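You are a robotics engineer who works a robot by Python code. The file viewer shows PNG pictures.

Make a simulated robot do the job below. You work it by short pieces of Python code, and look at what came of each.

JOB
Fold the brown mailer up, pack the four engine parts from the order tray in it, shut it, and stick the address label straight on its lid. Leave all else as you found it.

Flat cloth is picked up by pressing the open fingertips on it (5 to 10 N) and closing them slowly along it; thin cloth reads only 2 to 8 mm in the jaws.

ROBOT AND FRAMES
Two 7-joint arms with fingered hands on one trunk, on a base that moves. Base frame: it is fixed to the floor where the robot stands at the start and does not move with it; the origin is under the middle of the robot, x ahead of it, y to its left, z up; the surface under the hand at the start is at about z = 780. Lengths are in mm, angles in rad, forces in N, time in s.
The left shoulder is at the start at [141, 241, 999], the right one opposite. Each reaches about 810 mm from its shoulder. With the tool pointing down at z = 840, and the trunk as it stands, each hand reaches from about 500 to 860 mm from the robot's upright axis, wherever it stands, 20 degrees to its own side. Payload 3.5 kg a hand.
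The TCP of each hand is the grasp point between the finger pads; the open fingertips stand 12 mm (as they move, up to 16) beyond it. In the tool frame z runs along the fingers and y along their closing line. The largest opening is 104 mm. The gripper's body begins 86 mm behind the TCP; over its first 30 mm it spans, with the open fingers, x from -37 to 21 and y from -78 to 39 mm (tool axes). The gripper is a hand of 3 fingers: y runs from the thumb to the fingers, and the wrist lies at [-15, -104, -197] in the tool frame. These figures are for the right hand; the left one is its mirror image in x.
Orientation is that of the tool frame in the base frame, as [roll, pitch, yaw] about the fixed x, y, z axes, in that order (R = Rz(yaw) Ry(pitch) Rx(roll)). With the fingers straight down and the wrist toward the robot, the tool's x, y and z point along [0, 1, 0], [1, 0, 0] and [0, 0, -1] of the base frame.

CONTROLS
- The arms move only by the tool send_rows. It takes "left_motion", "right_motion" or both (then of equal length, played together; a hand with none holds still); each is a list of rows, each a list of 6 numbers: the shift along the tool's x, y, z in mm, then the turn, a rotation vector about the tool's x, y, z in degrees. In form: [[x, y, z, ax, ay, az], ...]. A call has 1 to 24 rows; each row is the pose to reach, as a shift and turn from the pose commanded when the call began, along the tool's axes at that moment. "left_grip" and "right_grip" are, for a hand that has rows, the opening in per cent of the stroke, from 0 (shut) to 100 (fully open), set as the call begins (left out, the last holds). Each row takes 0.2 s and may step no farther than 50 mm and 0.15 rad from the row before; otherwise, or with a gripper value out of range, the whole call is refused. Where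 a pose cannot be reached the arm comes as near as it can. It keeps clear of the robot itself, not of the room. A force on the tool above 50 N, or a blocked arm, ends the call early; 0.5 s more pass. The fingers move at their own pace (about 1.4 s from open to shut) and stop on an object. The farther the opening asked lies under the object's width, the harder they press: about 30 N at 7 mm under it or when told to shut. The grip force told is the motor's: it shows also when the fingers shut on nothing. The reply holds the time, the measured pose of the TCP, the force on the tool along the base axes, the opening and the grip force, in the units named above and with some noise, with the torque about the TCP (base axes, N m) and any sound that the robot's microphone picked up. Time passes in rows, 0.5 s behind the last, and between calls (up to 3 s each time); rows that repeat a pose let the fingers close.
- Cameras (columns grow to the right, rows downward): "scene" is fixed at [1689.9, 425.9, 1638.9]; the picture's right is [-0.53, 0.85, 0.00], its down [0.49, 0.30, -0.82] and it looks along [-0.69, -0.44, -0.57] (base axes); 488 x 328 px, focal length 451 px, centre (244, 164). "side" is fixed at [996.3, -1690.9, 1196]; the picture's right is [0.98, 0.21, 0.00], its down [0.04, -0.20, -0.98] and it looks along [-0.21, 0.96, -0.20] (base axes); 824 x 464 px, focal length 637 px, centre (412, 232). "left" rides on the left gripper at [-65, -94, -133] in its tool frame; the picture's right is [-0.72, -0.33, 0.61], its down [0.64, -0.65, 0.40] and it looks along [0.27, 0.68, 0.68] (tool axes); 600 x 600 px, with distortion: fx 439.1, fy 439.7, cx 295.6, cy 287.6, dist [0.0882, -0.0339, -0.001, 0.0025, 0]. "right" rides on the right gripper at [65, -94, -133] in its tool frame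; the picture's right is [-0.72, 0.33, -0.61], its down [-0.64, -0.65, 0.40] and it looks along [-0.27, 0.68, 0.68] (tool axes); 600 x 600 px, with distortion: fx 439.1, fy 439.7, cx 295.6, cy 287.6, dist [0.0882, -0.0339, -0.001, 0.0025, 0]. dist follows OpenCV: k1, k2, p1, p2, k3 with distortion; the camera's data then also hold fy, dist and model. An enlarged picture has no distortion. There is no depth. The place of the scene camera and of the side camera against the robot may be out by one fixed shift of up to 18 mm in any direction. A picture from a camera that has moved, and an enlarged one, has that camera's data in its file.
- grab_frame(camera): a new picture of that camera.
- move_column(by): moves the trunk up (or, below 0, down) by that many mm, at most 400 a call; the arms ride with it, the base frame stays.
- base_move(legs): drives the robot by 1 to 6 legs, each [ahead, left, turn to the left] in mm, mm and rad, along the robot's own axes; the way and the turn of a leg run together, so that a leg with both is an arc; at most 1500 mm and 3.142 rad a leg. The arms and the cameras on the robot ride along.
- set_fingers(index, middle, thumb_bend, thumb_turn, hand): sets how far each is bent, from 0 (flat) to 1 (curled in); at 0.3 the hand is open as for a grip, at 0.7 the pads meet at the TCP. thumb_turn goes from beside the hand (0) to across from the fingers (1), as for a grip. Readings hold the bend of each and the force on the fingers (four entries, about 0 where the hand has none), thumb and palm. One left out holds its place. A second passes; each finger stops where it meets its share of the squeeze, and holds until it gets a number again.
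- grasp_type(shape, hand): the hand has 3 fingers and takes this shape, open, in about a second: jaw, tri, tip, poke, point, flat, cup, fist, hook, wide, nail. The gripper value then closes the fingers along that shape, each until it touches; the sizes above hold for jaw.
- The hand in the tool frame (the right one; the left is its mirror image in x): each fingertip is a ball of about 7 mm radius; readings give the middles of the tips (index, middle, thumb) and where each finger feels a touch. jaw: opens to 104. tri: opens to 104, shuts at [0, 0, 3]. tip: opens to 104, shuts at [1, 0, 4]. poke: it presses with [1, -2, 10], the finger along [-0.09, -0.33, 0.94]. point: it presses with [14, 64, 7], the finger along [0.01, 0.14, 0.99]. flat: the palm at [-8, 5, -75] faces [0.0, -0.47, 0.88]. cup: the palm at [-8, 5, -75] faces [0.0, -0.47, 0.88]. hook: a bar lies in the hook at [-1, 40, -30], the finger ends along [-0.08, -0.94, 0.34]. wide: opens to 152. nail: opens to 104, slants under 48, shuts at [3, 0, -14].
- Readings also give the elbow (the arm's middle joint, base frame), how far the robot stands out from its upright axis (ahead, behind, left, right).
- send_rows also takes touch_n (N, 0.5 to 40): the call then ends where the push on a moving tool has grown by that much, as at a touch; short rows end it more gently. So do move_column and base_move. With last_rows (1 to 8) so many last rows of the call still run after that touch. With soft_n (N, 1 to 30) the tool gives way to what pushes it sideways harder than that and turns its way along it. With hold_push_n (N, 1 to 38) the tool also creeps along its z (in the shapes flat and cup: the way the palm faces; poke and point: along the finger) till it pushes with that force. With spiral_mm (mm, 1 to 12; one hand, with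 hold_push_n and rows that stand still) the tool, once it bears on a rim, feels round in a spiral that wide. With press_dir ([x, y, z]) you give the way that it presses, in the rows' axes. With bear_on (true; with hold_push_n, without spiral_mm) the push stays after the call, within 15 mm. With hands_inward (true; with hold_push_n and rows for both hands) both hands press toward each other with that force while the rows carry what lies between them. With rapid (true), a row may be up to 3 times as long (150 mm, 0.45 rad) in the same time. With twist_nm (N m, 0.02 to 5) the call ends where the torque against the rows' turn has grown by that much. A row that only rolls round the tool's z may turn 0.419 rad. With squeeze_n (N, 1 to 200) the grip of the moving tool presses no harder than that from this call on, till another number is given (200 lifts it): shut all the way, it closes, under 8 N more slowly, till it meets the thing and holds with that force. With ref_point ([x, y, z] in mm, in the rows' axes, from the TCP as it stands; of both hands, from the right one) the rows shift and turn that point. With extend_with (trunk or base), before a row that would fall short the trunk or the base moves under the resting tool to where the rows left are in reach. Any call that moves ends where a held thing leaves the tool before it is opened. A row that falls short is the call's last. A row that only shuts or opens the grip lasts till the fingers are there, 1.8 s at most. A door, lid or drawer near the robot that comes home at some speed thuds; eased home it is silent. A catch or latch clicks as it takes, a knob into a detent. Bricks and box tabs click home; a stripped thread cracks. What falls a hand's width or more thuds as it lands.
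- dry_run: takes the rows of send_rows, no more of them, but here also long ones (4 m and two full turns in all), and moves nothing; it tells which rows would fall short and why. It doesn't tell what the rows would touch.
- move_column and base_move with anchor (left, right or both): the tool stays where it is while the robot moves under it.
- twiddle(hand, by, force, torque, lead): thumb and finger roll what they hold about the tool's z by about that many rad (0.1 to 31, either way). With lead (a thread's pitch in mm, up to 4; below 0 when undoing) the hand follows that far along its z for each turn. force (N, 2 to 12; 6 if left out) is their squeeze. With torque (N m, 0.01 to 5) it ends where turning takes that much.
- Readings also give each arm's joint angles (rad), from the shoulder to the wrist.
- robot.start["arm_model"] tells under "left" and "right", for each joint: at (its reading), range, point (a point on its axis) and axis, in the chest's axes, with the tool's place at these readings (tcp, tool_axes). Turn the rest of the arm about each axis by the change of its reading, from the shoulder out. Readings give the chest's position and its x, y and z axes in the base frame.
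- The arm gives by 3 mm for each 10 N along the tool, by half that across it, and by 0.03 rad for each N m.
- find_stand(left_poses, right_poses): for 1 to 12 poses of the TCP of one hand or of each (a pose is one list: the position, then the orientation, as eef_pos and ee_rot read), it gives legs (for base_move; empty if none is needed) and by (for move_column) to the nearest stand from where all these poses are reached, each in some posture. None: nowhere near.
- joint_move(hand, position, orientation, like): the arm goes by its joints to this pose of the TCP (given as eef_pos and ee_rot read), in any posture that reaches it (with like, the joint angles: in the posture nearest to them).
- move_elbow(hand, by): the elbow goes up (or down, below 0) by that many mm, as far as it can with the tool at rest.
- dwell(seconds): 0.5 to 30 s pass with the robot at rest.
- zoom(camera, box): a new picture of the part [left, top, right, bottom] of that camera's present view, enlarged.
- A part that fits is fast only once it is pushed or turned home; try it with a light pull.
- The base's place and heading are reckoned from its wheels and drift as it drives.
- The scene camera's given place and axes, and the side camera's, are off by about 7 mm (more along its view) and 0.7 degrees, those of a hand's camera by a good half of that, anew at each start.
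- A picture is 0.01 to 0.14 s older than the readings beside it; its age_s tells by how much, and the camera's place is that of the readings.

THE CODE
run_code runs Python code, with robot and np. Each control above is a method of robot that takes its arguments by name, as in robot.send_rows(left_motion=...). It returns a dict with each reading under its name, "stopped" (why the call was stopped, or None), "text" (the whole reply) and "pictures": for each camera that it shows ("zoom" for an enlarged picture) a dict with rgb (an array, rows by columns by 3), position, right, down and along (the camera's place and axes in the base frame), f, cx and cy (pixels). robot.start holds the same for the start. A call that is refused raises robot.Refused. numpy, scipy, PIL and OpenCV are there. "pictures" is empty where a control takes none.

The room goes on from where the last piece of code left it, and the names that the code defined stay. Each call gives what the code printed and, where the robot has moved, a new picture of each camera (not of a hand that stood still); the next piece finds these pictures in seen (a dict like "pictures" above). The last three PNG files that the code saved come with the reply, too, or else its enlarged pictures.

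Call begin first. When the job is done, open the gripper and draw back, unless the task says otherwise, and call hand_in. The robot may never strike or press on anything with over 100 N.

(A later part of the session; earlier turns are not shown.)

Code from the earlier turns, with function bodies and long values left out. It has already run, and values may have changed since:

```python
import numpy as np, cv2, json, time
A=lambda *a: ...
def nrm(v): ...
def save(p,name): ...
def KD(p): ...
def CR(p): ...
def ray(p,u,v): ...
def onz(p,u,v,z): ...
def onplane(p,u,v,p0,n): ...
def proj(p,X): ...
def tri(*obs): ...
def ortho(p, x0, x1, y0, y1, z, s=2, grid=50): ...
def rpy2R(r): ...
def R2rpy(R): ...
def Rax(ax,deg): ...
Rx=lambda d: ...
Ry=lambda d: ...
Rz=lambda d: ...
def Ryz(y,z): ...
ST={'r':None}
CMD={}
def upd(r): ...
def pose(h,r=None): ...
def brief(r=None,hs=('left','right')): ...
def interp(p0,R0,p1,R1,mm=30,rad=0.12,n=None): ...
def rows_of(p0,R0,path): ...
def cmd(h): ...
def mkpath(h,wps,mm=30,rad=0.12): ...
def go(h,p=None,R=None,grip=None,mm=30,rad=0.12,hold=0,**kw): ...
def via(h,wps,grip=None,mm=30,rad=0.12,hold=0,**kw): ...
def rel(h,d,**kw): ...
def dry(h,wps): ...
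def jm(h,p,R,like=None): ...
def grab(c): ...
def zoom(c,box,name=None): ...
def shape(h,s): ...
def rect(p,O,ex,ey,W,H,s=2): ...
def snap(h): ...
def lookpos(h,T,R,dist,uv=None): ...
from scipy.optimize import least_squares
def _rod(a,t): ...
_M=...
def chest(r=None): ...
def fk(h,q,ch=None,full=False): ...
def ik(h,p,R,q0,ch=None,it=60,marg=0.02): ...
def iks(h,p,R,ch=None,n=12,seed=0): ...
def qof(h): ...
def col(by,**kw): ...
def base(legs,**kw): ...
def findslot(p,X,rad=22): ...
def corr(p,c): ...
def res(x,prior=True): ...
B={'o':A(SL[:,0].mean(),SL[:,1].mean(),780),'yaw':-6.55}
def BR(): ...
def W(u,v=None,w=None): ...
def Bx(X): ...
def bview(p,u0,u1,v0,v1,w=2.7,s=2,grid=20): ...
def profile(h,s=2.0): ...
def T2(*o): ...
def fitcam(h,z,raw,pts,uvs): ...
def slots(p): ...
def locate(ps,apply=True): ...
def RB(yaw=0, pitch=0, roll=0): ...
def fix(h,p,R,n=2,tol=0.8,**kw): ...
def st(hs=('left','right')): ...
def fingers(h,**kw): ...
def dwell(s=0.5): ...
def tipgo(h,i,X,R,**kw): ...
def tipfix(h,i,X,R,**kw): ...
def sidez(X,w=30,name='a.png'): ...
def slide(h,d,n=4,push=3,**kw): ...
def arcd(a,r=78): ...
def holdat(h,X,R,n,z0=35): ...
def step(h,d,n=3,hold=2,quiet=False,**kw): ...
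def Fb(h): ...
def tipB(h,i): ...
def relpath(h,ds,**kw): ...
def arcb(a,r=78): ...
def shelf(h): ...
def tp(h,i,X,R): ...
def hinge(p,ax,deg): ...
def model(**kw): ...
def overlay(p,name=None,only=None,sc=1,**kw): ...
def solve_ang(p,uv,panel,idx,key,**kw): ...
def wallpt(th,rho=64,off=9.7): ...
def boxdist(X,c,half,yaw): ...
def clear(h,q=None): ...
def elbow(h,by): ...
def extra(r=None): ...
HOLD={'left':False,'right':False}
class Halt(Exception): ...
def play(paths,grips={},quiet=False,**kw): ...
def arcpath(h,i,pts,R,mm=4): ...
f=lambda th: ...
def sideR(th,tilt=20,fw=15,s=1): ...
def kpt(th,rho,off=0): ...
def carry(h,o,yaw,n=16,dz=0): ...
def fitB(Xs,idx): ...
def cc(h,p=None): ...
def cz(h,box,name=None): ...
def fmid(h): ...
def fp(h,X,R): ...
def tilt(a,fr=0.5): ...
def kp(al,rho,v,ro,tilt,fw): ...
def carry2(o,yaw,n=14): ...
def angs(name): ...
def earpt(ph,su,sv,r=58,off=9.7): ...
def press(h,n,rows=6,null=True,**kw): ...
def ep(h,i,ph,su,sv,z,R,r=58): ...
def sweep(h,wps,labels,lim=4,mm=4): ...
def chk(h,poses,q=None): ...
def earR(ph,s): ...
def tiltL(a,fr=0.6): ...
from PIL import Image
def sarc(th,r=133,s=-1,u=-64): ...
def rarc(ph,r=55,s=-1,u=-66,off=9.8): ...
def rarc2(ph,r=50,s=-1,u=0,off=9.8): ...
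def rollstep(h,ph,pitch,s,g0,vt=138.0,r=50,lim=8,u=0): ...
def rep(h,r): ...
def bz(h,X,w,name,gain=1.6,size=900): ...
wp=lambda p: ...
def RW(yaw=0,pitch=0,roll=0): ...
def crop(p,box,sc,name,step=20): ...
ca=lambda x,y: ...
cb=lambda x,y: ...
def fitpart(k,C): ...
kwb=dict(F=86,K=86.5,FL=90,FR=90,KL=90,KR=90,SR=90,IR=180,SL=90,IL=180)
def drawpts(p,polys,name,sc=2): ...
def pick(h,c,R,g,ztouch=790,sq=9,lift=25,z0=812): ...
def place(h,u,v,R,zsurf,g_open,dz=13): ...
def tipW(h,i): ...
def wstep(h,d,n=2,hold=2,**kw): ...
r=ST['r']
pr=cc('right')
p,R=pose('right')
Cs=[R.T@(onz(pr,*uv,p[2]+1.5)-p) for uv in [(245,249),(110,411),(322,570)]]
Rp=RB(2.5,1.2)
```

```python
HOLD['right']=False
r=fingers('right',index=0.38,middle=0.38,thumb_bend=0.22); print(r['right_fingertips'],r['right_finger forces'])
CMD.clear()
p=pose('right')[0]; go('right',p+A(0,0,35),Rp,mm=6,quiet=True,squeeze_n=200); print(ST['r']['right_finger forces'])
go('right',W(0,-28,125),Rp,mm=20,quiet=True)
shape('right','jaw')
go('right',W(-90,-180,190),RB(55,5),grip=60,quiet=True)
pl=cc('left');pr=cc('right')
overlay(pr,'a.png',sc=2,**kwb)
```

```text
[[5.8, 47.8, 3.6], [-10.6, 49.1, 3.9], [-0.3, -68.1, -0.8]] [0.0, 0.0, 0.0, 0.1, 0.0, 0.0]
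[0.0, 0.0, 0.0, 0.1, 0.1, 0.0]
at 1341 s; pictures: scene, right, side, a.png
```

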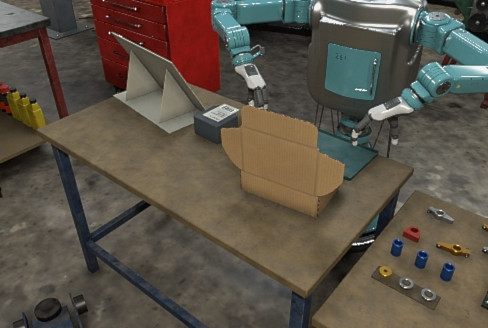

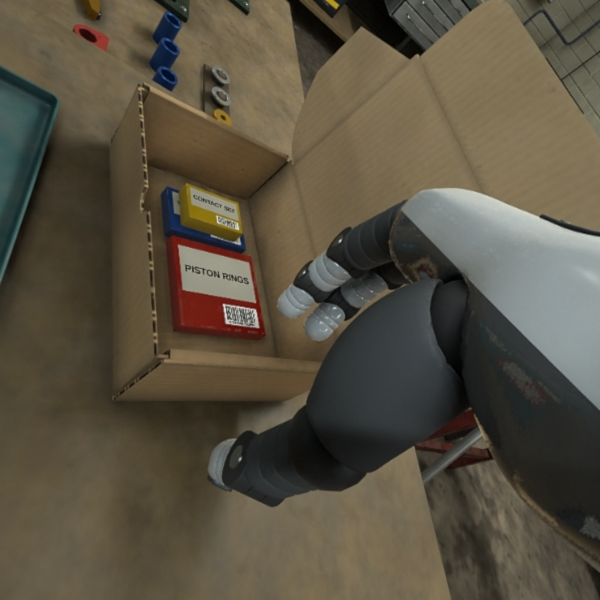

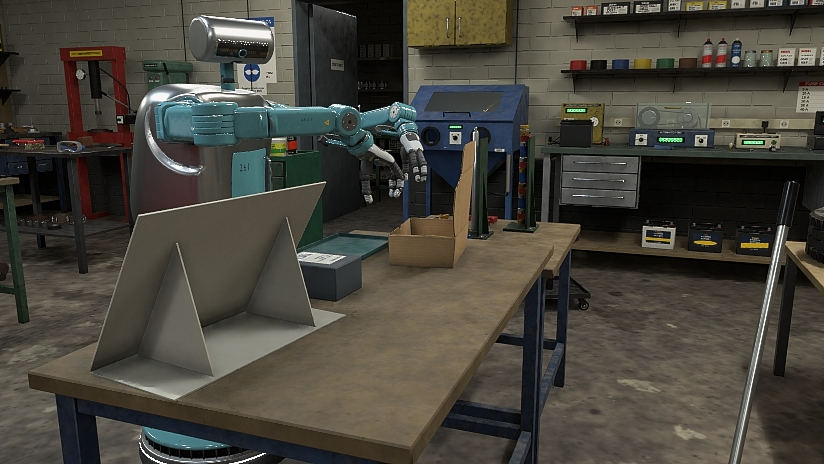

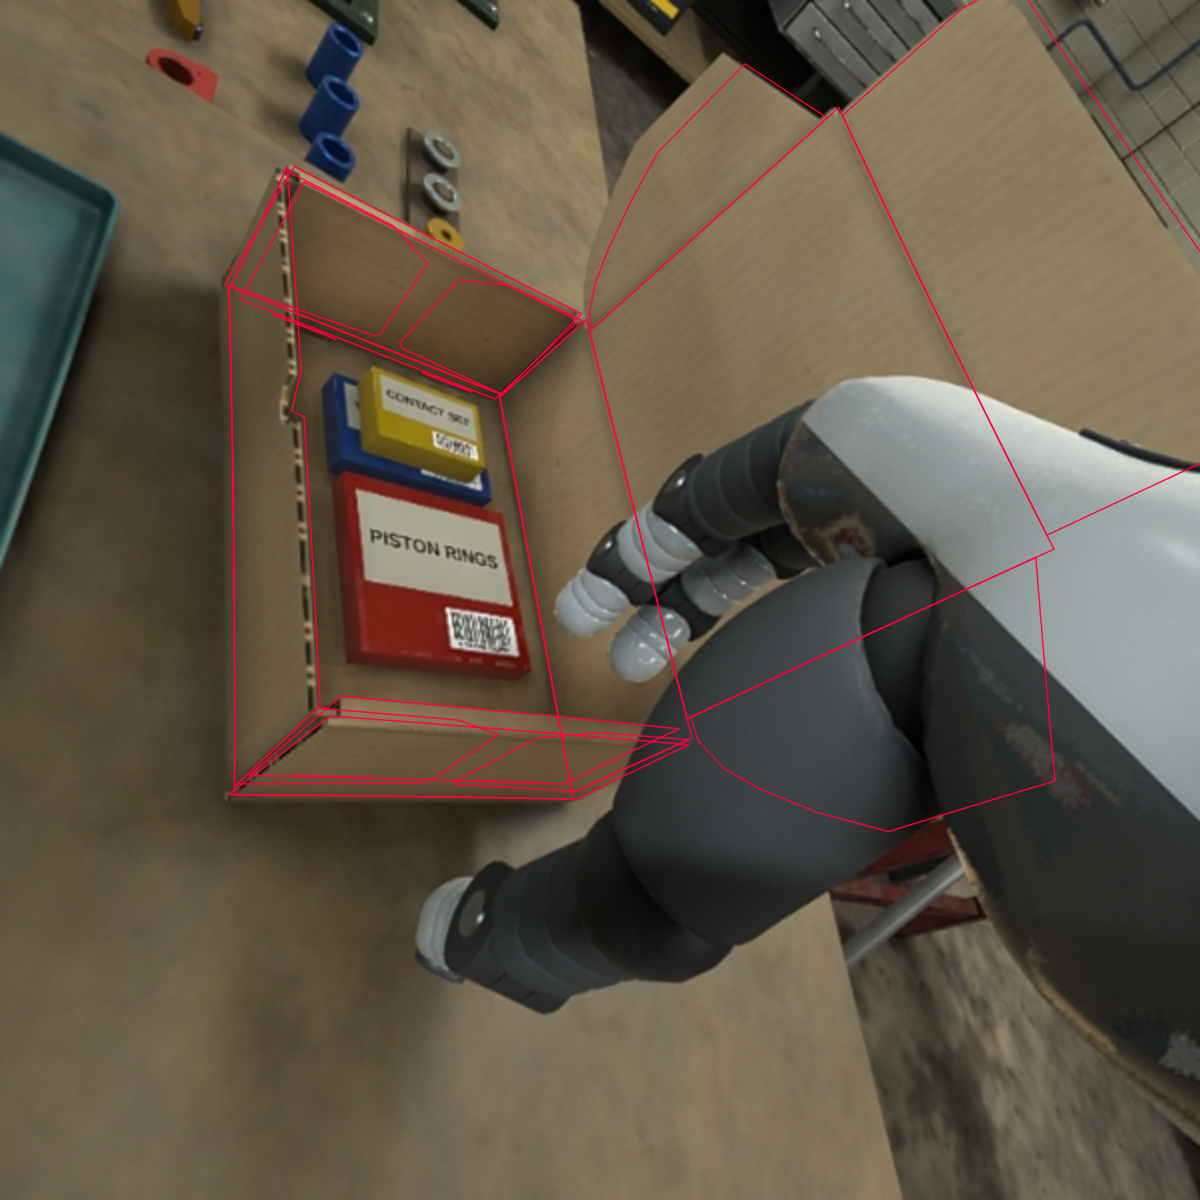

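```python
M=model(F=90,K=90,SL=90,SR=90,IL=180,IR=180)
for k,v in (M.items() if isinstance(M,dict) else M):
    if k in('DL','TK','LID','lid','dustL','tuck'): print(k,np.round([Bx(x) for x in v],1).tolist())
print(M.keys() if isinstance(M,dict) else [k for k,v in M])
ch0=chest(); print(ch0[0])
def sideP(s,yawin=20,tilt=25,beta=0):
    # s=+1 left hand. tool z inward, turned toward the robot by yawin, tilted down by tilt; y ~ +u; beta: lid turned forward
    a=np.radians(yawin); t=np.radians(tilt)
    z=A(-np.sin(a),-s*np.cos(a),0); y=A(np.cos(a),-s*np.sin(a),0)
    Rt=Rx(s*tilt)
    return BR()@Ry(-beta)@Rt@Ryz(y,z)
print(sideP(1).round(2),sideP(-1).round(2))
tests=[('left',W(145,30,295),RB(0,0)),('left',W(78,30,250),RB(0,0)),('right',W(20,-10,130),RB(0,40)),('right',W(17,-20,79),RB(0,43)),('left',W(17,20,79),RB(0,43)),
 ('left',W(135,165,200),sideP(1)),('left',W(75,112,205),sideP(1)),('left',W(-25,112,155),sideP(1,beta=48)),
 ('right',W(135,-165,200),sideP(-1)),('right',W(75,-112,205),sideP(-1)),('right',W(-25,-112,155),sideP(-1,beta=48))]
for d in (80,120,160):
    ch=(ch0[0]+d*A(1,-0.028,0),ch0[1]); print(d)
    for h,p,R in tests:
        q,e,a=ik(h,p,R,A(1.3,0.7,-1.5,1.5,1.0,-1.1,0.5),ch); rg=_M[h][5]
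        print('  ',h,Bx(p).round(0),'err',round(e,1),np.round(q,2).tolist(),round(min((q-rg[:,0]).min(),(rg[:,1]-q).min()),2))
```

```text
LID [[-599.7, -120.5, -700.6], [-599.7, -120.5, -538.6], [-603.7, 110.5, -538.6], [-603.7, 110.5, -700.6]]
TK [[-599.8, -115.0, -538.6], [-599.8, -115.0, -482.6], [-599.9, -109.0, -469.6], [-600.1, -97.0, -464.6], [-603.3, 87.0, -464.6], [-603.5, 99.0, -469.6], [-603.6, 105.0, -482.6], [-603.6, 105.0, -538.6]]
DL [[-603.7, 110.5, -698.6], [-603.9, 122.0, -697.6], [-604.1, 137.0, -688.6], [-604.4, 150.0, -674.6], [-604.6, 166.0, -652.6], [-604.9, 180.0, -627.6], [-604.9, 180.0, -568.6], [-603.7, 110.5, -544.6]]
dict_keys(['base', 'F', 'K', 'LID', 'TK', 'FL', 'KL', 'SL', 'IL', 'DL', 'slotL1', 'slotL-1', 'FR', 'KR', 'SR', 'IR', 'DR', 'slotR1', 'slotR-1'])
[  81.2  -22.2 1151.1]
[[ 0.   0.9 -0.4]
 [ 0.4 -0.3 -0.8]
 [-0.9 -0.1 -0.4]] [[ 0.   0.9 -0.3]
 [ 0.4  0.3  0.9]
 [ 0.9 -0.1 -0.4]]
80
   left [145.  30. 295.] err 0.1 [1.91, -0.11, -1.25, 0.4, 1.04, -1.27, 0.51] 0.3
   left [ 78.  30. 250.] err 0.0 [1.75, 0.23, -1.29, 1.21, 0.95, -1.45, 0.94] 0.55
   right [ 20. -10. 130.] err 0.3 [1.23, 0.19, -1.5, 1.69, -0.28, -1.47, 1.52] 0.53
   right [ 17. -20.  79.] err 0.0 [1.07, 0.2, -1.49, 1.61, -0.49, -1.38, 1.58] 0.61
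   left [17. 20. 79.] err 0.0 [1.03, 0.39, -1.44, 1.76, -0.5, -1.34, 1.57] 0.67
   left [135. 165. 200.] err 51.8 [1.47, 0.43, -0.93, 0.45, 2.14, -1.3, -0.03] 0.42
   left [ 75. 112. 205.] err 0.0 [1.4, 0.5, -0.99, 0.74, 2.16, -1.16, 0.1] 0.7
   left [-25. 112. 155.] err 0.0 [0.75, 0.84, -0.71, 1.58, 2.43, -0.59, -0.82] 0.43
   right [ 135. -165.  200.] err 43.9 [1.45, 0.36, -0.96, 0.52, 2.13, -1.19, 0.03] 0.49
   right [  75. -112.  205.] err 0.0 [1.39, 0.41, -0.98, 0.8, 2.08, -1.07, 0.19] 0.76
   right [ -25. -112.  155.] err 0.0 [0.79, 0.72, -0.77, 1.62, 2.23, -0.48, -0.66] 0.63
120
   left [145.  30. 295.] err 0.0 [1.85, 0.13, -1.27, 0.94, 1.01, -1.43, 0.78] 0.53
   left [ 78.  30. 250.] err 0.0 [1.74, 0.31, -1.28, 1.45, 0.95, -1.55, 1.06] 0.46
   right [ 20. -10. 130.] err 0.0 [1.2, 0.21, -1.53, 1.83, -0.31, -1.6, 1.52] 0.4
   right [ 17. -20.  79.] err 0.0 [1.05, 0.23, -1.54, 1.74, -0.52, -1.5, 1.57] 0.5
   left [17. 20. 79.] err 0.0 [1.0, 0.42, -1.49, 1.89, -0.54, -1.45, 1.56] 0.56
   left [135. 165. 200.] err 11.3 [1.49, 0.42, -0.96, 0.36, 2.18, -1.35, -0.1] 0.32
   left [ 75. 112. 205.] err 0.0 [1.3, 0.68, -1.0, 1.11, 2.16, -1.03, 0.25] 0.7
   left [-25. 112. 155.] err 0.0 [0.63, 0.94, -0.67, 1.76, 2.47, -0.5, -0.84] 0.39
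   right [ 135. -165.  200.] err 0.8 [1.54, 0.25, -0.96, 0.2, 2.15, -1.32, -0.13] 0.16
   right [  75. -112.  205.] err 0.0 [1.3, 0.57, -1.0, 1.16, 2.05, -0.95, 0.36] 0.81
   right [ -25. -112.  155.] err 0.0 [0.66, 0.78, -0.7, 1.8, 2.11, -0.43, -0.56] 0.71
160
   left [145.  30. 295.] err 0.1 [1.83, 0.24, -1.26, 1.24, 1.0, -1.54, 0.93] 0.47
   left [ 78.  30. 250.] err 0.0 [1.72, 0.37, -1.27, 1.65, 0.95, -1.64, 1.17] 0.37
   right [ 20. -10. 130.] err 0.0 [1.18, 0.2, -1.58, 1.95, -0.35, -1.73, 1.52] 0.28
   right [ 17. -20.  79.] err 0.0 [1.01, 0.24, -1.59, 1.86, -0.57, -1.62, 1.56] 0.39
   left [17. 20. 79.] err 0.0 [0.97, 0.44, -1.54, 2.01, -0.6, -1.56, 1.55] 0.44
   left [135. 165. 200.] err 0.0 [1.36, 0.64, -0.99, 0.81, 2.23, -1.21, 0.06] 0.63
   left [ 75. 112. 205.] err 0.0 [1.23, 0.82, -1.0, 1.38, 2.16, -0.93, 0.34] 0.71
   left [-25. 112. 155.] err 0.0 [0.44, 0.99, -0.54, 1.92, 2.41, -0.46, -0.81] 0.45
   right [ 135. -165.  200.] err 0.0 [1.34, 0.56, -1.0, 0.92, 2.15, -1.09, 0.17] 0.71
   right [  75. -112.  205.] err 0.0 [1.23, 0.7, -1.02, 1.42, 2.01, -0.85, 0.47] 0.85
   right [ -25. -112.  155.] err 0.1 [1.38, 1.05, -1.76, 1.96, 1.03, 0.33, 0.8] 0.55
at 1341 s; pictures: none, as the robot has not moved
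```

```python
go('left',W(-150,200,200),RB(-50,5),grip=55,quiet=True); go('right',W(-150,-190,200),RB(50,5),quiet=True)
r=base([[122,0,0]]); CMD.clear()
def flat(h,thumb=0.3):
    for i in range(6):
        r=fingers(h,index=0.0,middle=0.0,thumb_bend=thumb)
        if max(r[h+'_bend'][:2])<0.03: break
    print(h,r[h+'_fingertips'],r[h+'_bend'])
go('right',W(-100,-170,200),RB(45,10),quiet=True)
flat('right')
go('left',W(-60,200,200),RB(-55,5),quiet=True)
pl=cc('left');pr=cc('right')
overlay(pr,'a.png',sc=2,**kwb); overlay(pl,'b.png',sc=2,**kwb)
```

```text
None [143.0, -24.3, -0.023] [205.1, -24.0, 1150.3]
right [[10.9, 95.4, -24.9], [-11.2, 106.3, -19.5], [-3.1, -59.2, 0.5]] [0.0, 0.0, 0.31, 1.0]
at 1349 s; pictures: scene, right, left, side, a.png, b.png
```

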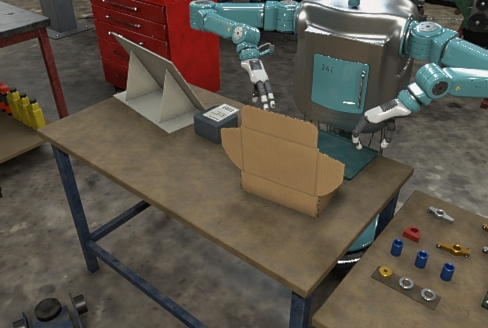

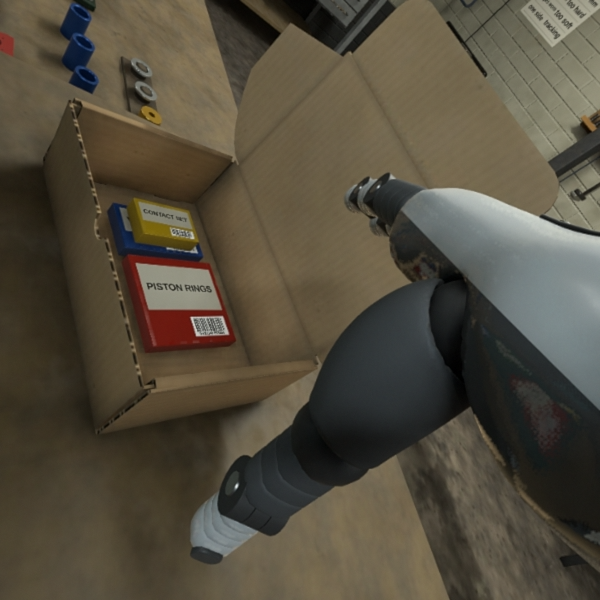

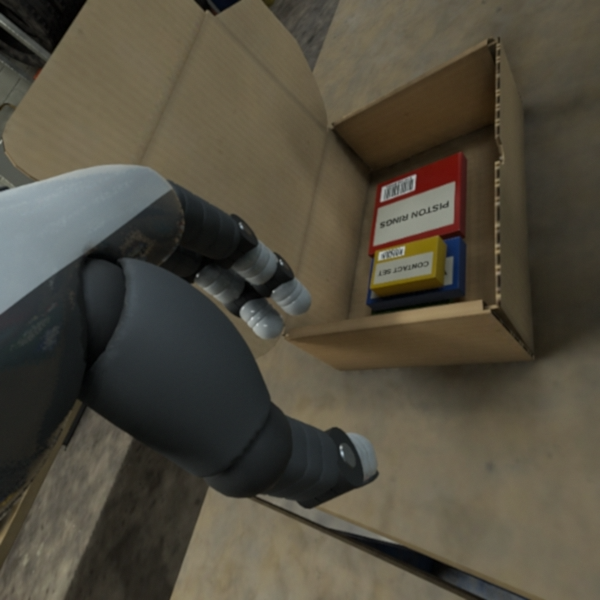

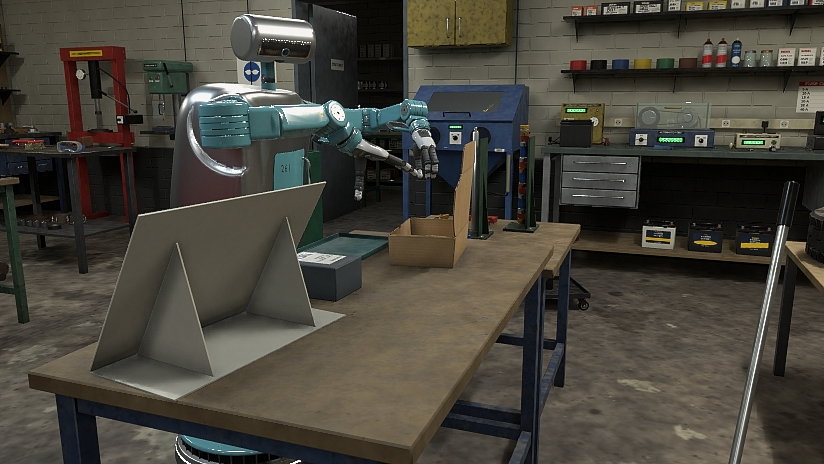

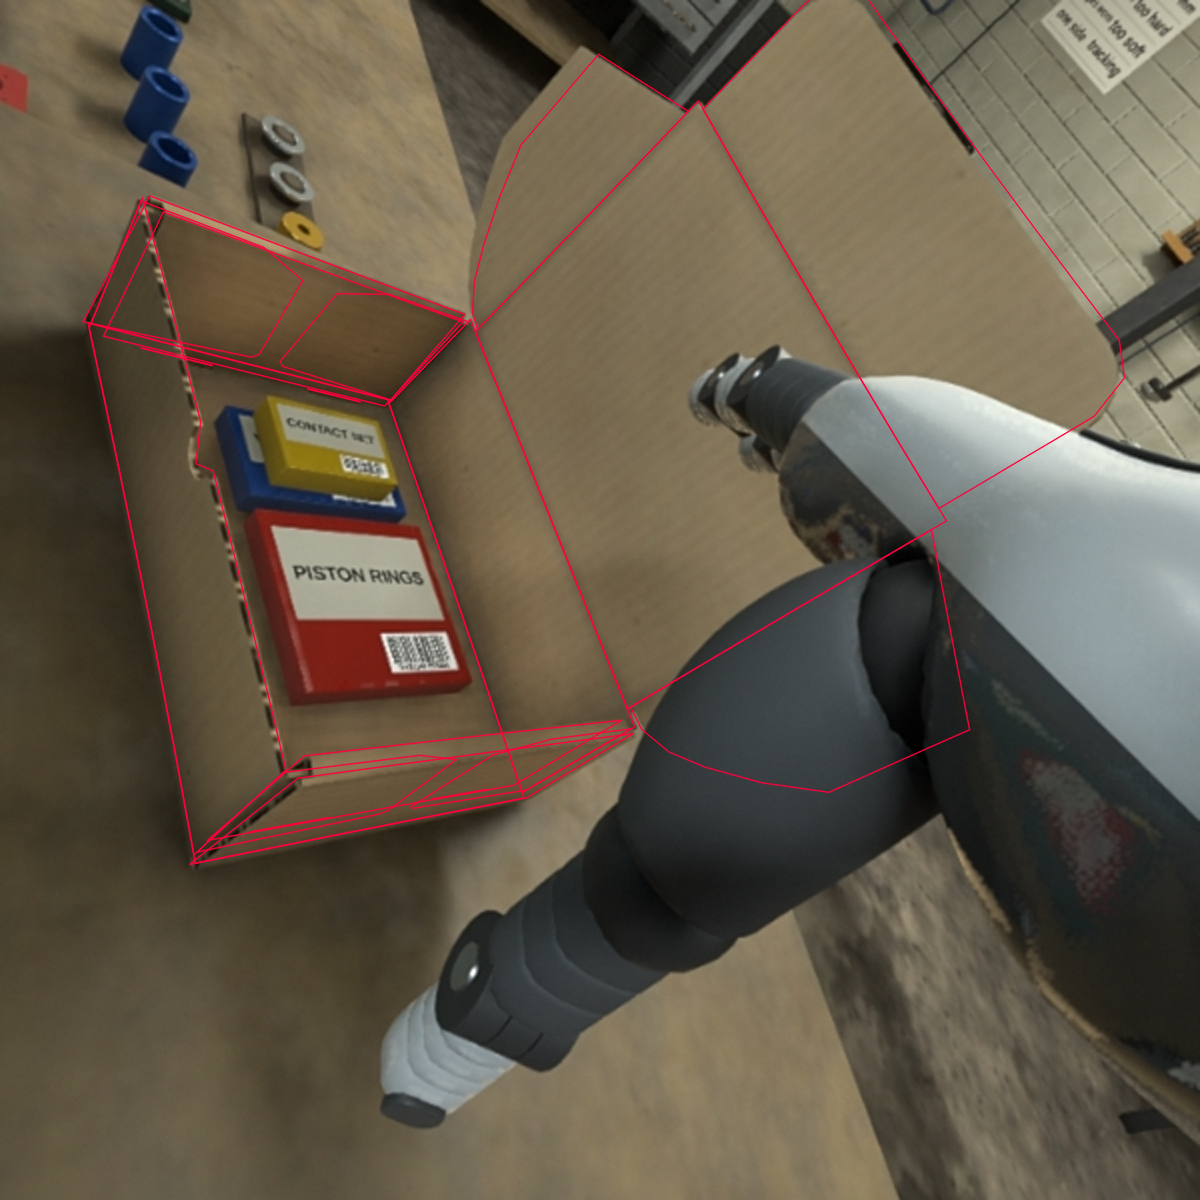

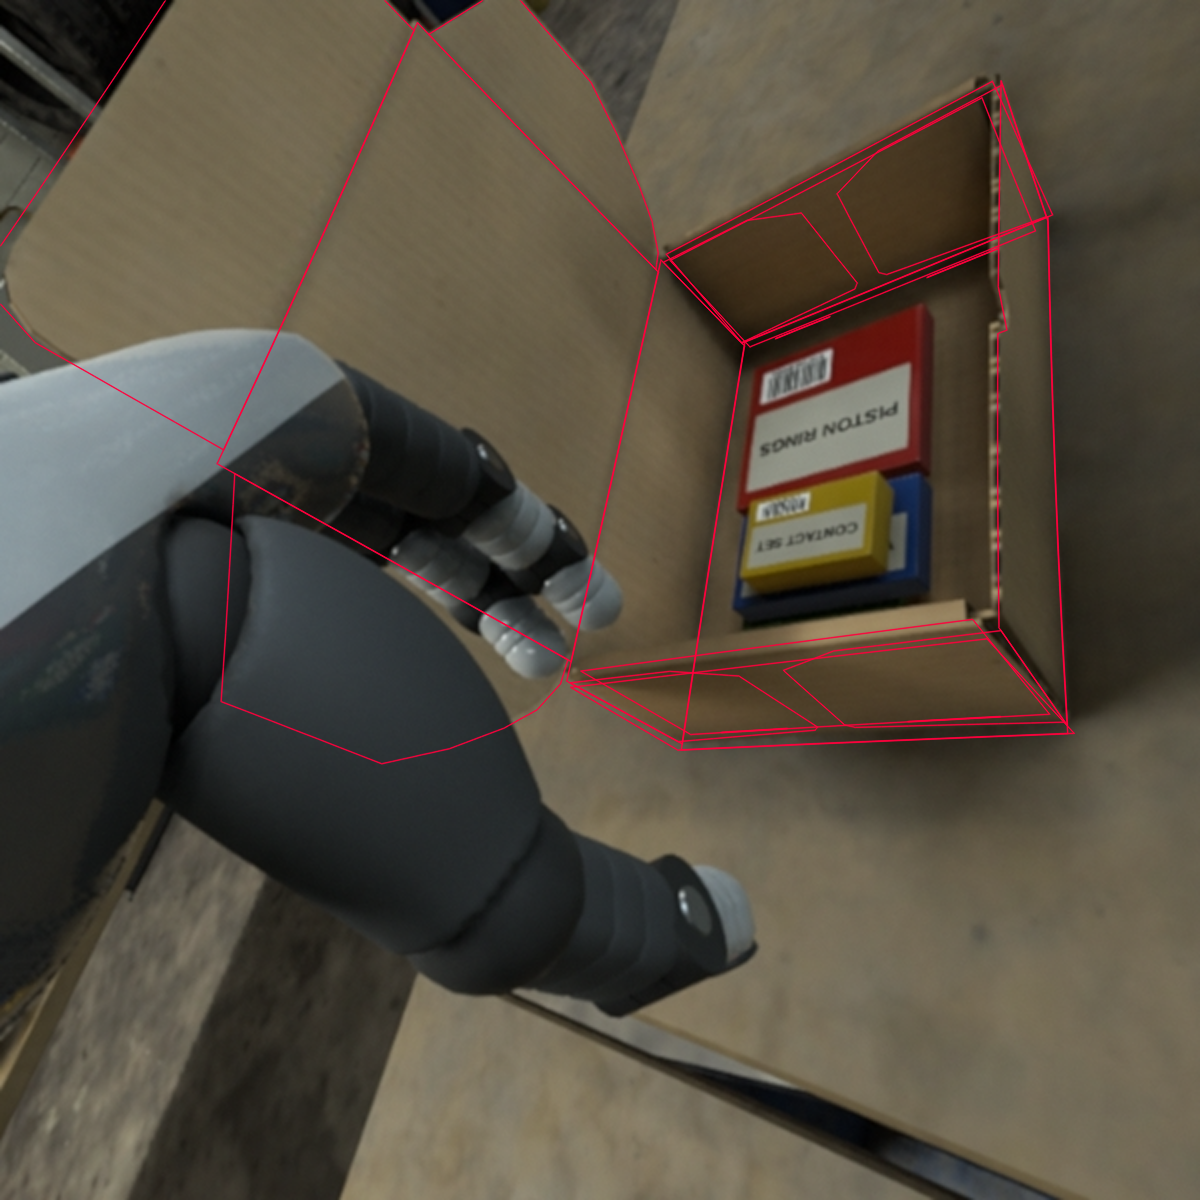

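```python
RS=RB(10,40); RT=RB(-15,0)
chk('right',[tp('right',1,W(66,-8,215),RS)]); chk('left',[tp('left',2,W(20,60,345),RT),tp('left',2,W(126,-8,345),RT),tp('left',2,W(126,-8,296),RT),tp('left',2,W(18,-8,245),RT)])
via('right',[tp('right',1,W(10,-60,235),RB(25,30)),tp('right',1,W(40,-8,217),RS)],quiet=True)
tipfix('right',1,W(66,-8,215),RS,mm=10)
via('left',[tp('left',2,W(-40,150,300),RB(-35,0)),tp('left',2,W(10,50,348),RT),tp('left',2,W(124,-8,345),RT)],quiet=True)
tipfix('left',2,W(124,-8,297),RT,mm=12)
st()
z2=sidez(W(60,-50,230),140,'b.png')
```

```text
err 0.0 q [1.26, 0.33, -1.62, 2.0, -0.28, -1.5, 1.55] marg 0.5 {'table': 148, 'tray': 116, 'disp': 101, 'board': 169}
  err 0.0 q [1.95, 0.42, -1.27, 1.47, 1.26, -1.52, 0.78] marg 0.49 {'table': 356, 'tray': 312, 'disp': 528, 'board': 618}
  err 0.2 q [2.04, -0.21, -1.27, 0.25, 1.27, -1.27, 0.22] marg 0.19 {'table': 362, 'tray': 312, 'disp': 511, 'board': 577}
  err 0.0 q [1.91, -0.04, -1.32, 0.62, 1.21, -1.25, 0.42] marg 0.36 {'table': 349, 'tray': 307, 'disp': 476, 'board': 562}
  err 0.0 q [1.81, 0.3, -1.39, 1.51, 1.09, -1.39, 0.97] marg 0.61 {'table': 333, 'tray': 301, 'disp': 411, 'board': 527}
L tcp [158.6 -15.6 299.3] F [0.2 0.2 0.5] tips [[191.6, -30.5, 294.7], [196.4, -14.1, 294.7], [122.4, -6.2, 296.4]] ff [0.0, 0.1, 0.1, 0.0, 0.1, 0.0] bend [0.48, 0.48, 0.48, 1.0]
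R tcp [ -2.5  -9.2 130.2] F [-0.2  0.1 -0.1] tips [[51.6, 11.5, 210.7], [67.2, -8.2, 213.6], [-46.3, -20.1, 91.7]] ff [0.1, 0.1, 0.1, 0.0, 0.0, 0.0] bend [0.0, 0.0, 0.31, 1.0]
at 1358 s; pictures: scene, right, left, side, b.png
```

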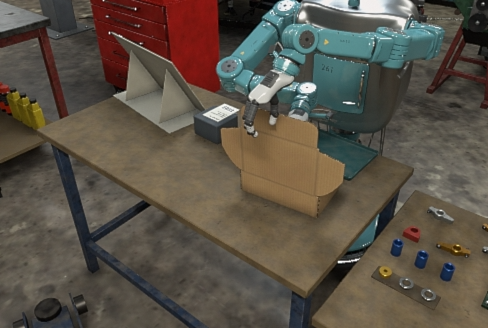

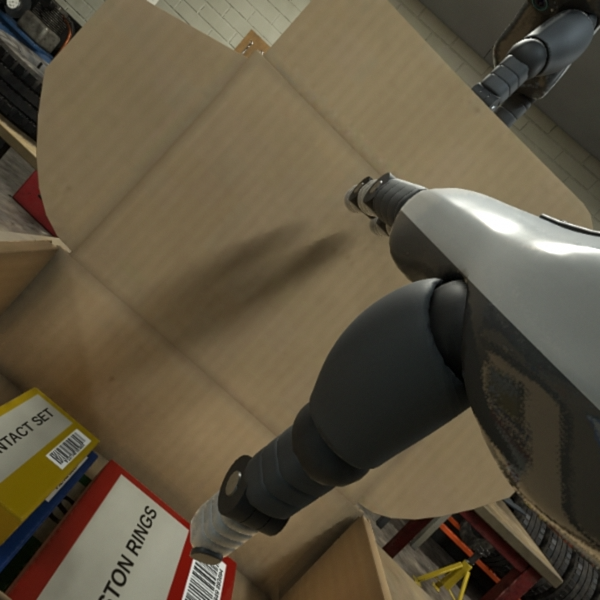

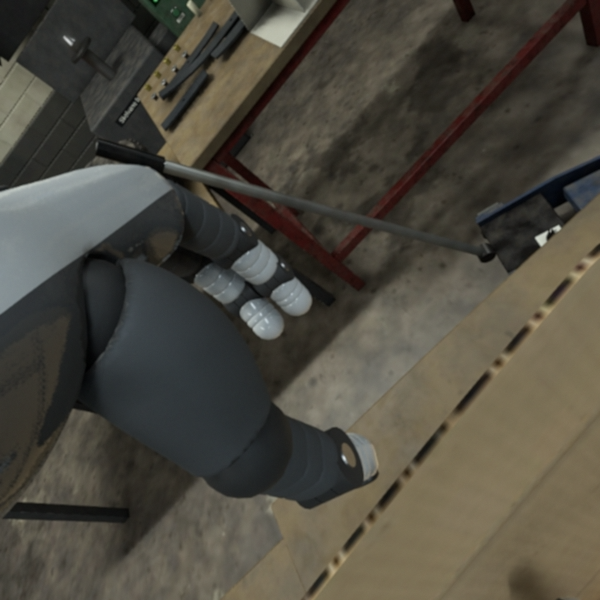

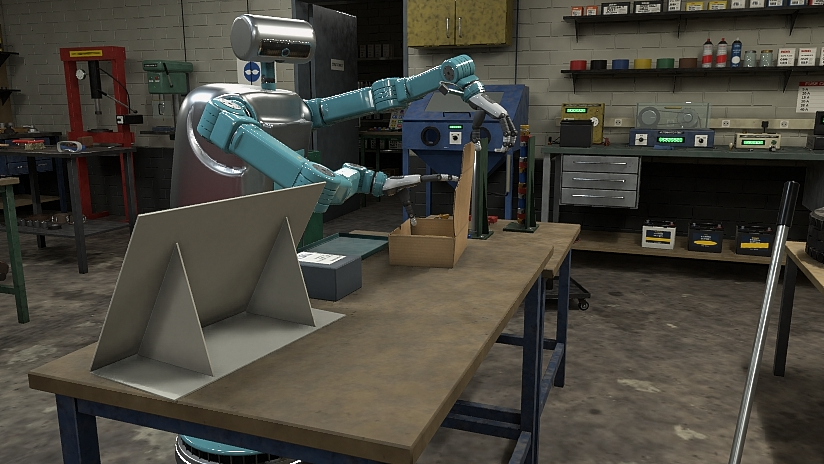

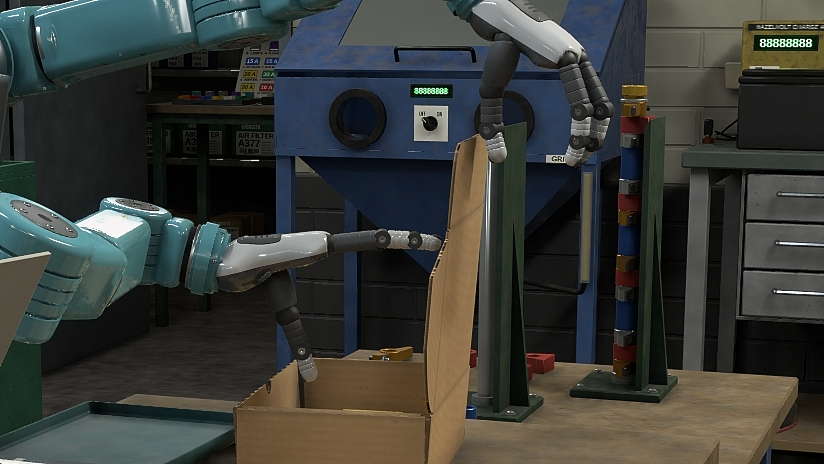

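```python
def tuckpt(th,C=(75,239.5),beta=4.3,rho=55,v=-8,off=9.8):
    t=np.radians(th+beta); return W(C[0]-rho*np.sin(t)+off*np.cos(t),v,C[1]+rho*np.cos(t)+off*np.sin(t))
def sweep2(h,wps,labels,lim=6,mm=5,o=None):
    o=o or ('left' if h=='right' else 'right')
    for w,l in zip(wps,labels):
        go(h,*w,mm=mm,rad=0.05,quiet=True); F=Fb(h); ff=ST['r'][h+'_finger forces']; fo=ST['r'][o+'_finger forces']; print(l,F,ff,'| other',Fb(o),fo)
        if max(ff)>lim or np.linalg.norm(F)>lim+2: print('too much force'); return False
    return True
wps=[tp('left',2,W(u,-8,296),RT) for u in (108,94,82)]+[tp('left',2,tuckpt(t),RT) for t in (12,25,38,50)]
ok=sweep2('left',wps,[108,94,82,12,25,38,50])
z2=sidez(W(40,-50,160),170,'b.png'); overlay(z2,'b.png',**{**kwb,'LID':8,'TK':50})
```

```text
108 [-0.2 -0.8  0.2] [0.1, 0.1, 0.0, 0.0, 0.3, 0.0] | other [-0.5  0.3  0.8] [0.0, 0.0, 0.0, 0.0, 0.1, 0.0]
94 [ 0.8 -0.7  1.4] [0.0, 0.0, 0.0, 0.0, 0.7, 0.1] | other [-0.8  0.3  0.3] [0.0, 0.0, 0.0, 0.2, 0.0, 0.0]
82 [1.1 0.7 0.4] [0.1, 0.1, 0.1, 0.0, 0.7, 0.0] | other [-0.1  0.3 -0.3] [0.1, 0.2, 0.0, 0.0, 0.0, 0.0]
12 [2.3 0.  1.5] [0.0, 0.1, 0.1, 0.0, 2.2, 0.0] | other [-2.   0.5 -0.9] [0.1, 2.7, 0.1, 0.1, 0.0, 0.0]
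25 [3.6 1.  0.8] [0.0, 0.0, 0.0, 0.1, 3.6, 0.0] | other [-4.9  0.  -0.6] [0.1, 4.4, 0.1, 0.0, 0.0, 0.0]
38 [3.6 1.1 2.9] [0.1, 0.0, 0.0, 0.1, 5.7, 0.1] | other [-5.1 -0.8 -3.3] [0.0, 5.9, 0.1, 0.1, 0.0, 0.0]
50 [4.  1.2 2.2] [0.0, 0.0, 0.1, 0.0, 4.3, 0.1] | other [-4.1 -0.9 -3.8] [0.0, 4.9, 0.0, 0.0, 0.0, 0.0]
at 1366 s; pictures: scene, left, side, b.png
```

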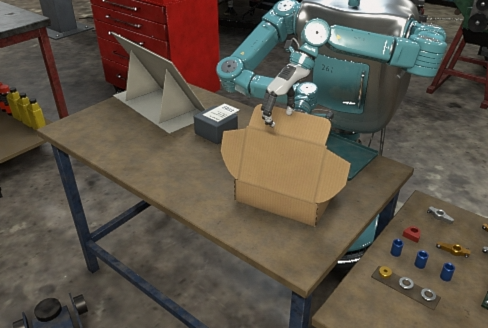

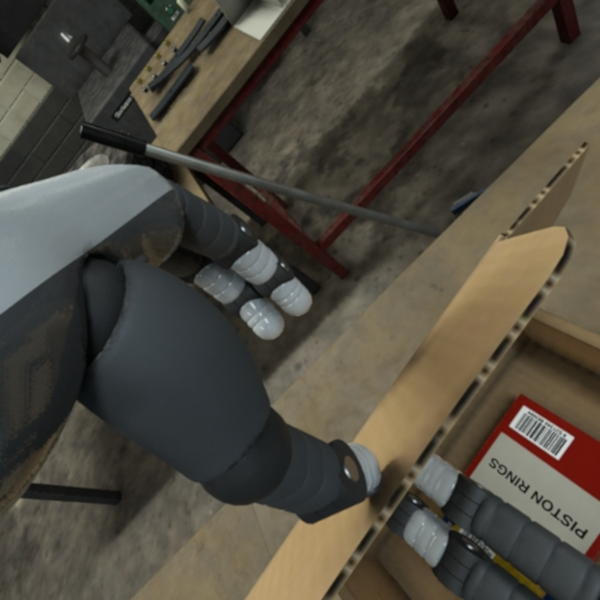

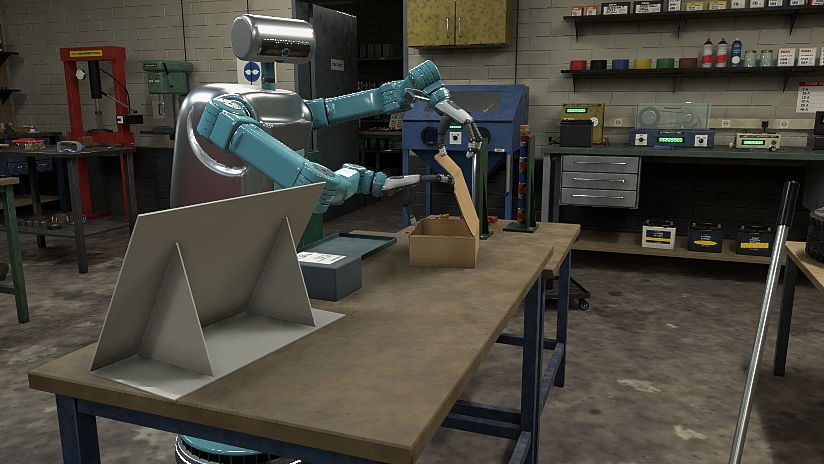

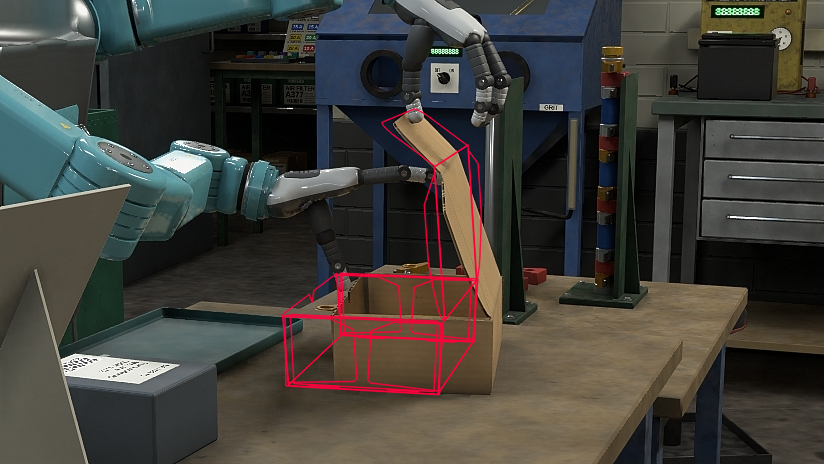

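```python
st()
B0=dict(o=B['o'].copy(),yaw=B['yaw'])
def fitbox(obs,x0=None,free=('u','v','yaw'),fixed={},apply=True):
    # obs: (pic,(px,py),part,index or callable(model)->point)
    base0=dict(o=B['o'].copy(),yaw=B['yaw']); R0=BR()
    x0=x0 or {}
    def res(x):
        d=dict(zip(free,x)); kw={**kwb,**fixed,**{k:v for k,v in d.items() if k not in('u','v','yaw')}}
        M=model(**kw); o=base0['o']+R0@A(d.get('u',0),d.get('v',0),0); R=Rz(base0['yaw']+d.get('yaw',0))
        out=[]
        for p,uv,part,i in obs:
            X=np.array(M[part])[i] if part else A(i); out.append(proj(p,o+R@X)[0]-A(uv))
        return np.concatenate(out)
    s=least_squares(res,[x0.get(k,0.) for k in free]); d=dict(zip(free,s.x.round(1).tolist())); print(d,'res',s.fun.round(1).tolist())
    if apply: B['o']=base0['o']+R0@A(d.get('u',0),d.get('v',0),0); B['yaw']=base0['yaw']+d.get('yaw',0)
    return d
for k in ('base','F','K','LID','TK','SR','DR'): print(k,np.round(model(**kwb)[k],1).tolist())
z2=sidez(W(60,-50,150),120,'b.png')
sc_=cc('scene'); uv=proj(sc_,W(90,0,130))[0]
z1=cz('scene',[uv[0]-105,uv[1]-75,uv[0]+105,uv[1]+66],'a.png'); Image.fromarray(z1['rgb']).resize((976,656)).save('a.png')
pr=cc('right'); Image.fromarray(pr['rgb']).save('c.png')
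```

```text
L tcp [ 71.9 -18.9 284.1] F [4.  1.2 2.2] tips [[104.9, -33.6, 279.7], [109.7, -17.1, 279.7], [36.1, -8.7, 281.0]] ff [0.0, 0.0, 0.1, 0.0, 4.3, 0.1] bend [0.48, 0.48, 0.46, 1.0]
R tcp [ -3.3  -8.4 130.3] F [-4.1 -0.9 -3.8] tips [[50.6, 12.2, 211.0], [63.8, -2.7, 222.4], [-46.9, -19.2, 91.6]] ff [0.0, 4.9, 0.0, 0.0, 0.0, 0.0] bend [0.0, 0.0, 0.31, 1.0]
base [[-82.0, -127.5, 1.4], [82.0, -127.5, 1.4], [82.0, 127.5, 1.4], [-82.0, 127.5, 1.4]]
F [[-82.0, -124.5, 1.3], [-87.4, -124.5, 79.2], [-87.4, -11.0, 79.2], [-86.7, 0.0, 68.2], [-87.4, 11.0, 79.2], [-87.4, 124.5, 79.2], [-82.0, 124.5, 1.3]]
K [[82.0, -124.5, 1.3], [86.8, -124.5, 79.2], [86.8, 124.5, 79.2], [82.0, 124.5, 1.3]]
LID [[86.8, -115.5, 79.2], [96.7, -115.5, 240.9], [96.7, 115.5, 240.9], [86.8, 115.5, 79.2]]
TK [[96.7, -110.0, 240.9], [100.1, -110.0, 296.8], [100.9, -104.0, 309.8], [101.2, -92.0, 314.8], [101.2, 92.0, 314.8], [100.9, 104.0, 309.8], [100.1, 110.0, 296.8], [96.7, 110.0, 240.9]]
SR [[-84.0, -127.5, 1.3], [-84.0, -127.5, 78.8], [84.0, -127.5, 78.8], [84.0, -127.5, 1.3]]
DR [[86.9, -115.5, 81.2], [86.9, -127.0, 82.2], [87.5, -142.0, 91.2], [88.3, -155.0, 105.2], [89.7, -171.0, 127.1], [91.2, -185.0, 152.1], [94.8, -185.0, 211.0], [96.3, -115.5, 234.9]]
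at 1367 s; pictures: b.png, a.png, c.png
```

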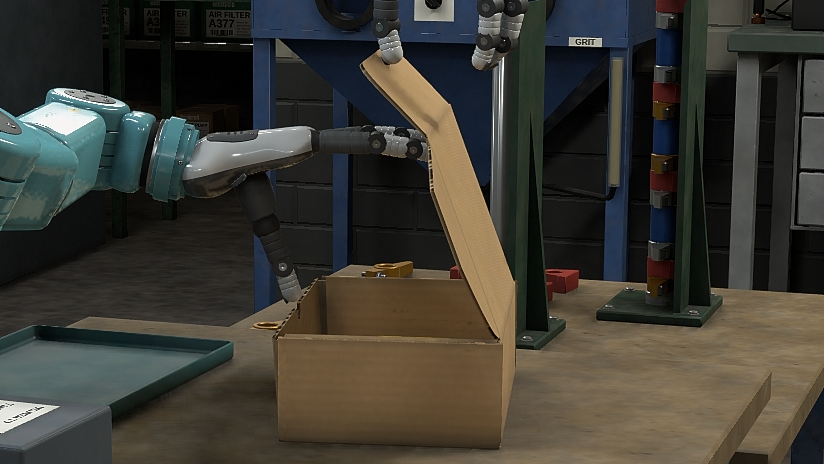

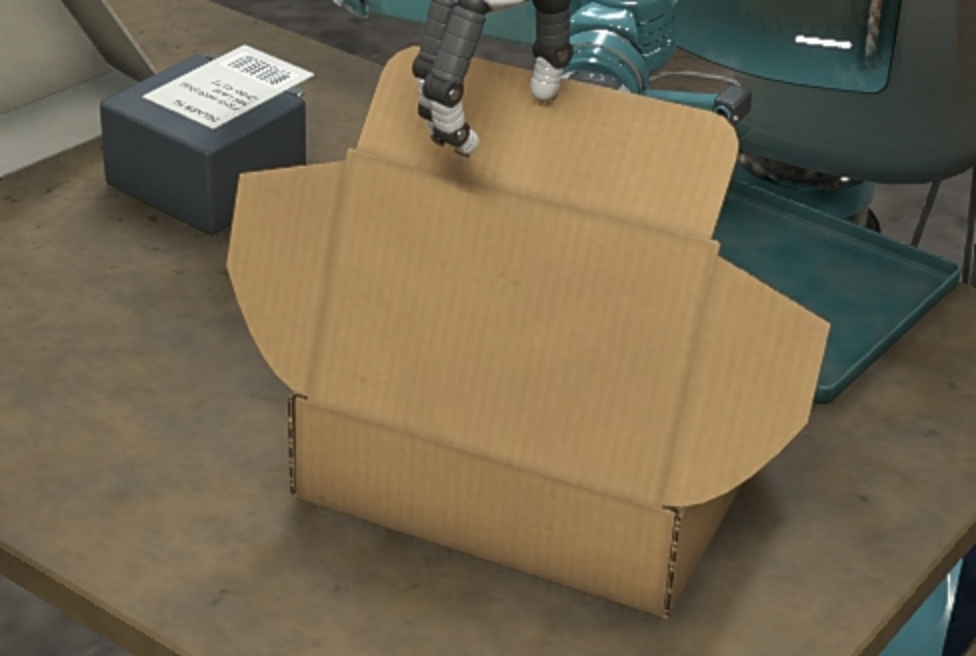

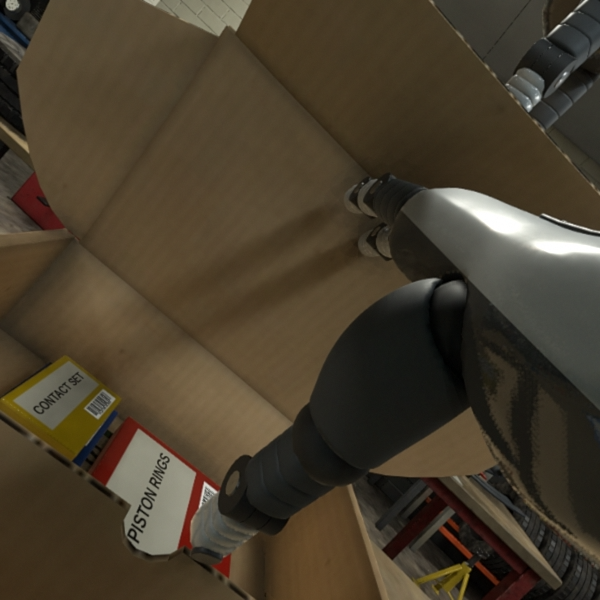

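```python
h2=lambda x,y:(x/2-.25,y/2-.25)
obs=[(z2,(279,441),'SR',0),(z2,(278,338),'SR',1),(z2,(501,343),'SR',2),(z2,(500,447),'SR',3),
     (z1,h2(295,498),'K',0),(z1,h2(666,616),'K',3),(z1,h2(347,150),'LID',1),(z1,h2(719,242),'LID',2),(z1,h2(240,173),'DR',6),(z1,h2(420,45),'TK',3),(z1,h2(720,113),'TK',4),
     (pr,(229,27),'LID',2),(pr,(77,243),'LID',3)]
d=fitbox(obs,free=('u','v','yaw','LID','TK'),x0=dict(u=50,LID=25,TK=30))
print(B); st()
overlay(z2,'b.png',**{**kwb,'LID':d['LID'],'TK':d['TK']})
M=model(**{**kwb,'LID':d['LID'],'TK':d['TK']}); print(M['LID'][1],M['TK'][3])
```

```text
{'u': 43.0, 'v': 1.6, 'yaw': 5.2, 'LID': 25.8, 'TK': 24.1} res [-2.0, 0.2, -1.4, 2.8, 1.2, 3.9, 0.4, 1.7, -0.9, -1.7, -3.0, -1.4, -0.9, 0.9, -2.4, 1.4, -1.9, 0.4, 0.0, 0.9, -3.2, 0.4, -2.7, -4.2, 2.5, -4.5]
{'o': array([726.7,  -4.5, 780. ]), 'yaw': np.float64(4.214569710572764)}
L tcp [ 26.9 -23.  284.1] F [4.1 0.8 2.2] tips [[58.5, -40.6, 279.7], [64.7, -24.7, 279.7], [-7.8, -9.6, 281.0]] ff [0.0, 0.0, 0.1, 0.0, 4.3, 0.1] bend [0.48, 0.48, 0.46, 1.0]
R tcp [-47.1  -5.8 130.3] F [-4.1 -0.5 -3.8] tips [[8.5, 9.9, 211.0], [20.3, -6.2, 222.4], [-91.5, -12.6, 91.6]] ff [0.0, 4.9, 0.0, 0.0, 0.0, 0.0] bend [0.0, 0.0, 0.31, 1.0]
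[  25.3 -115.5  229.1] [-28.3 -92.  280.1]
at 1367 s; pictures: b.png
```

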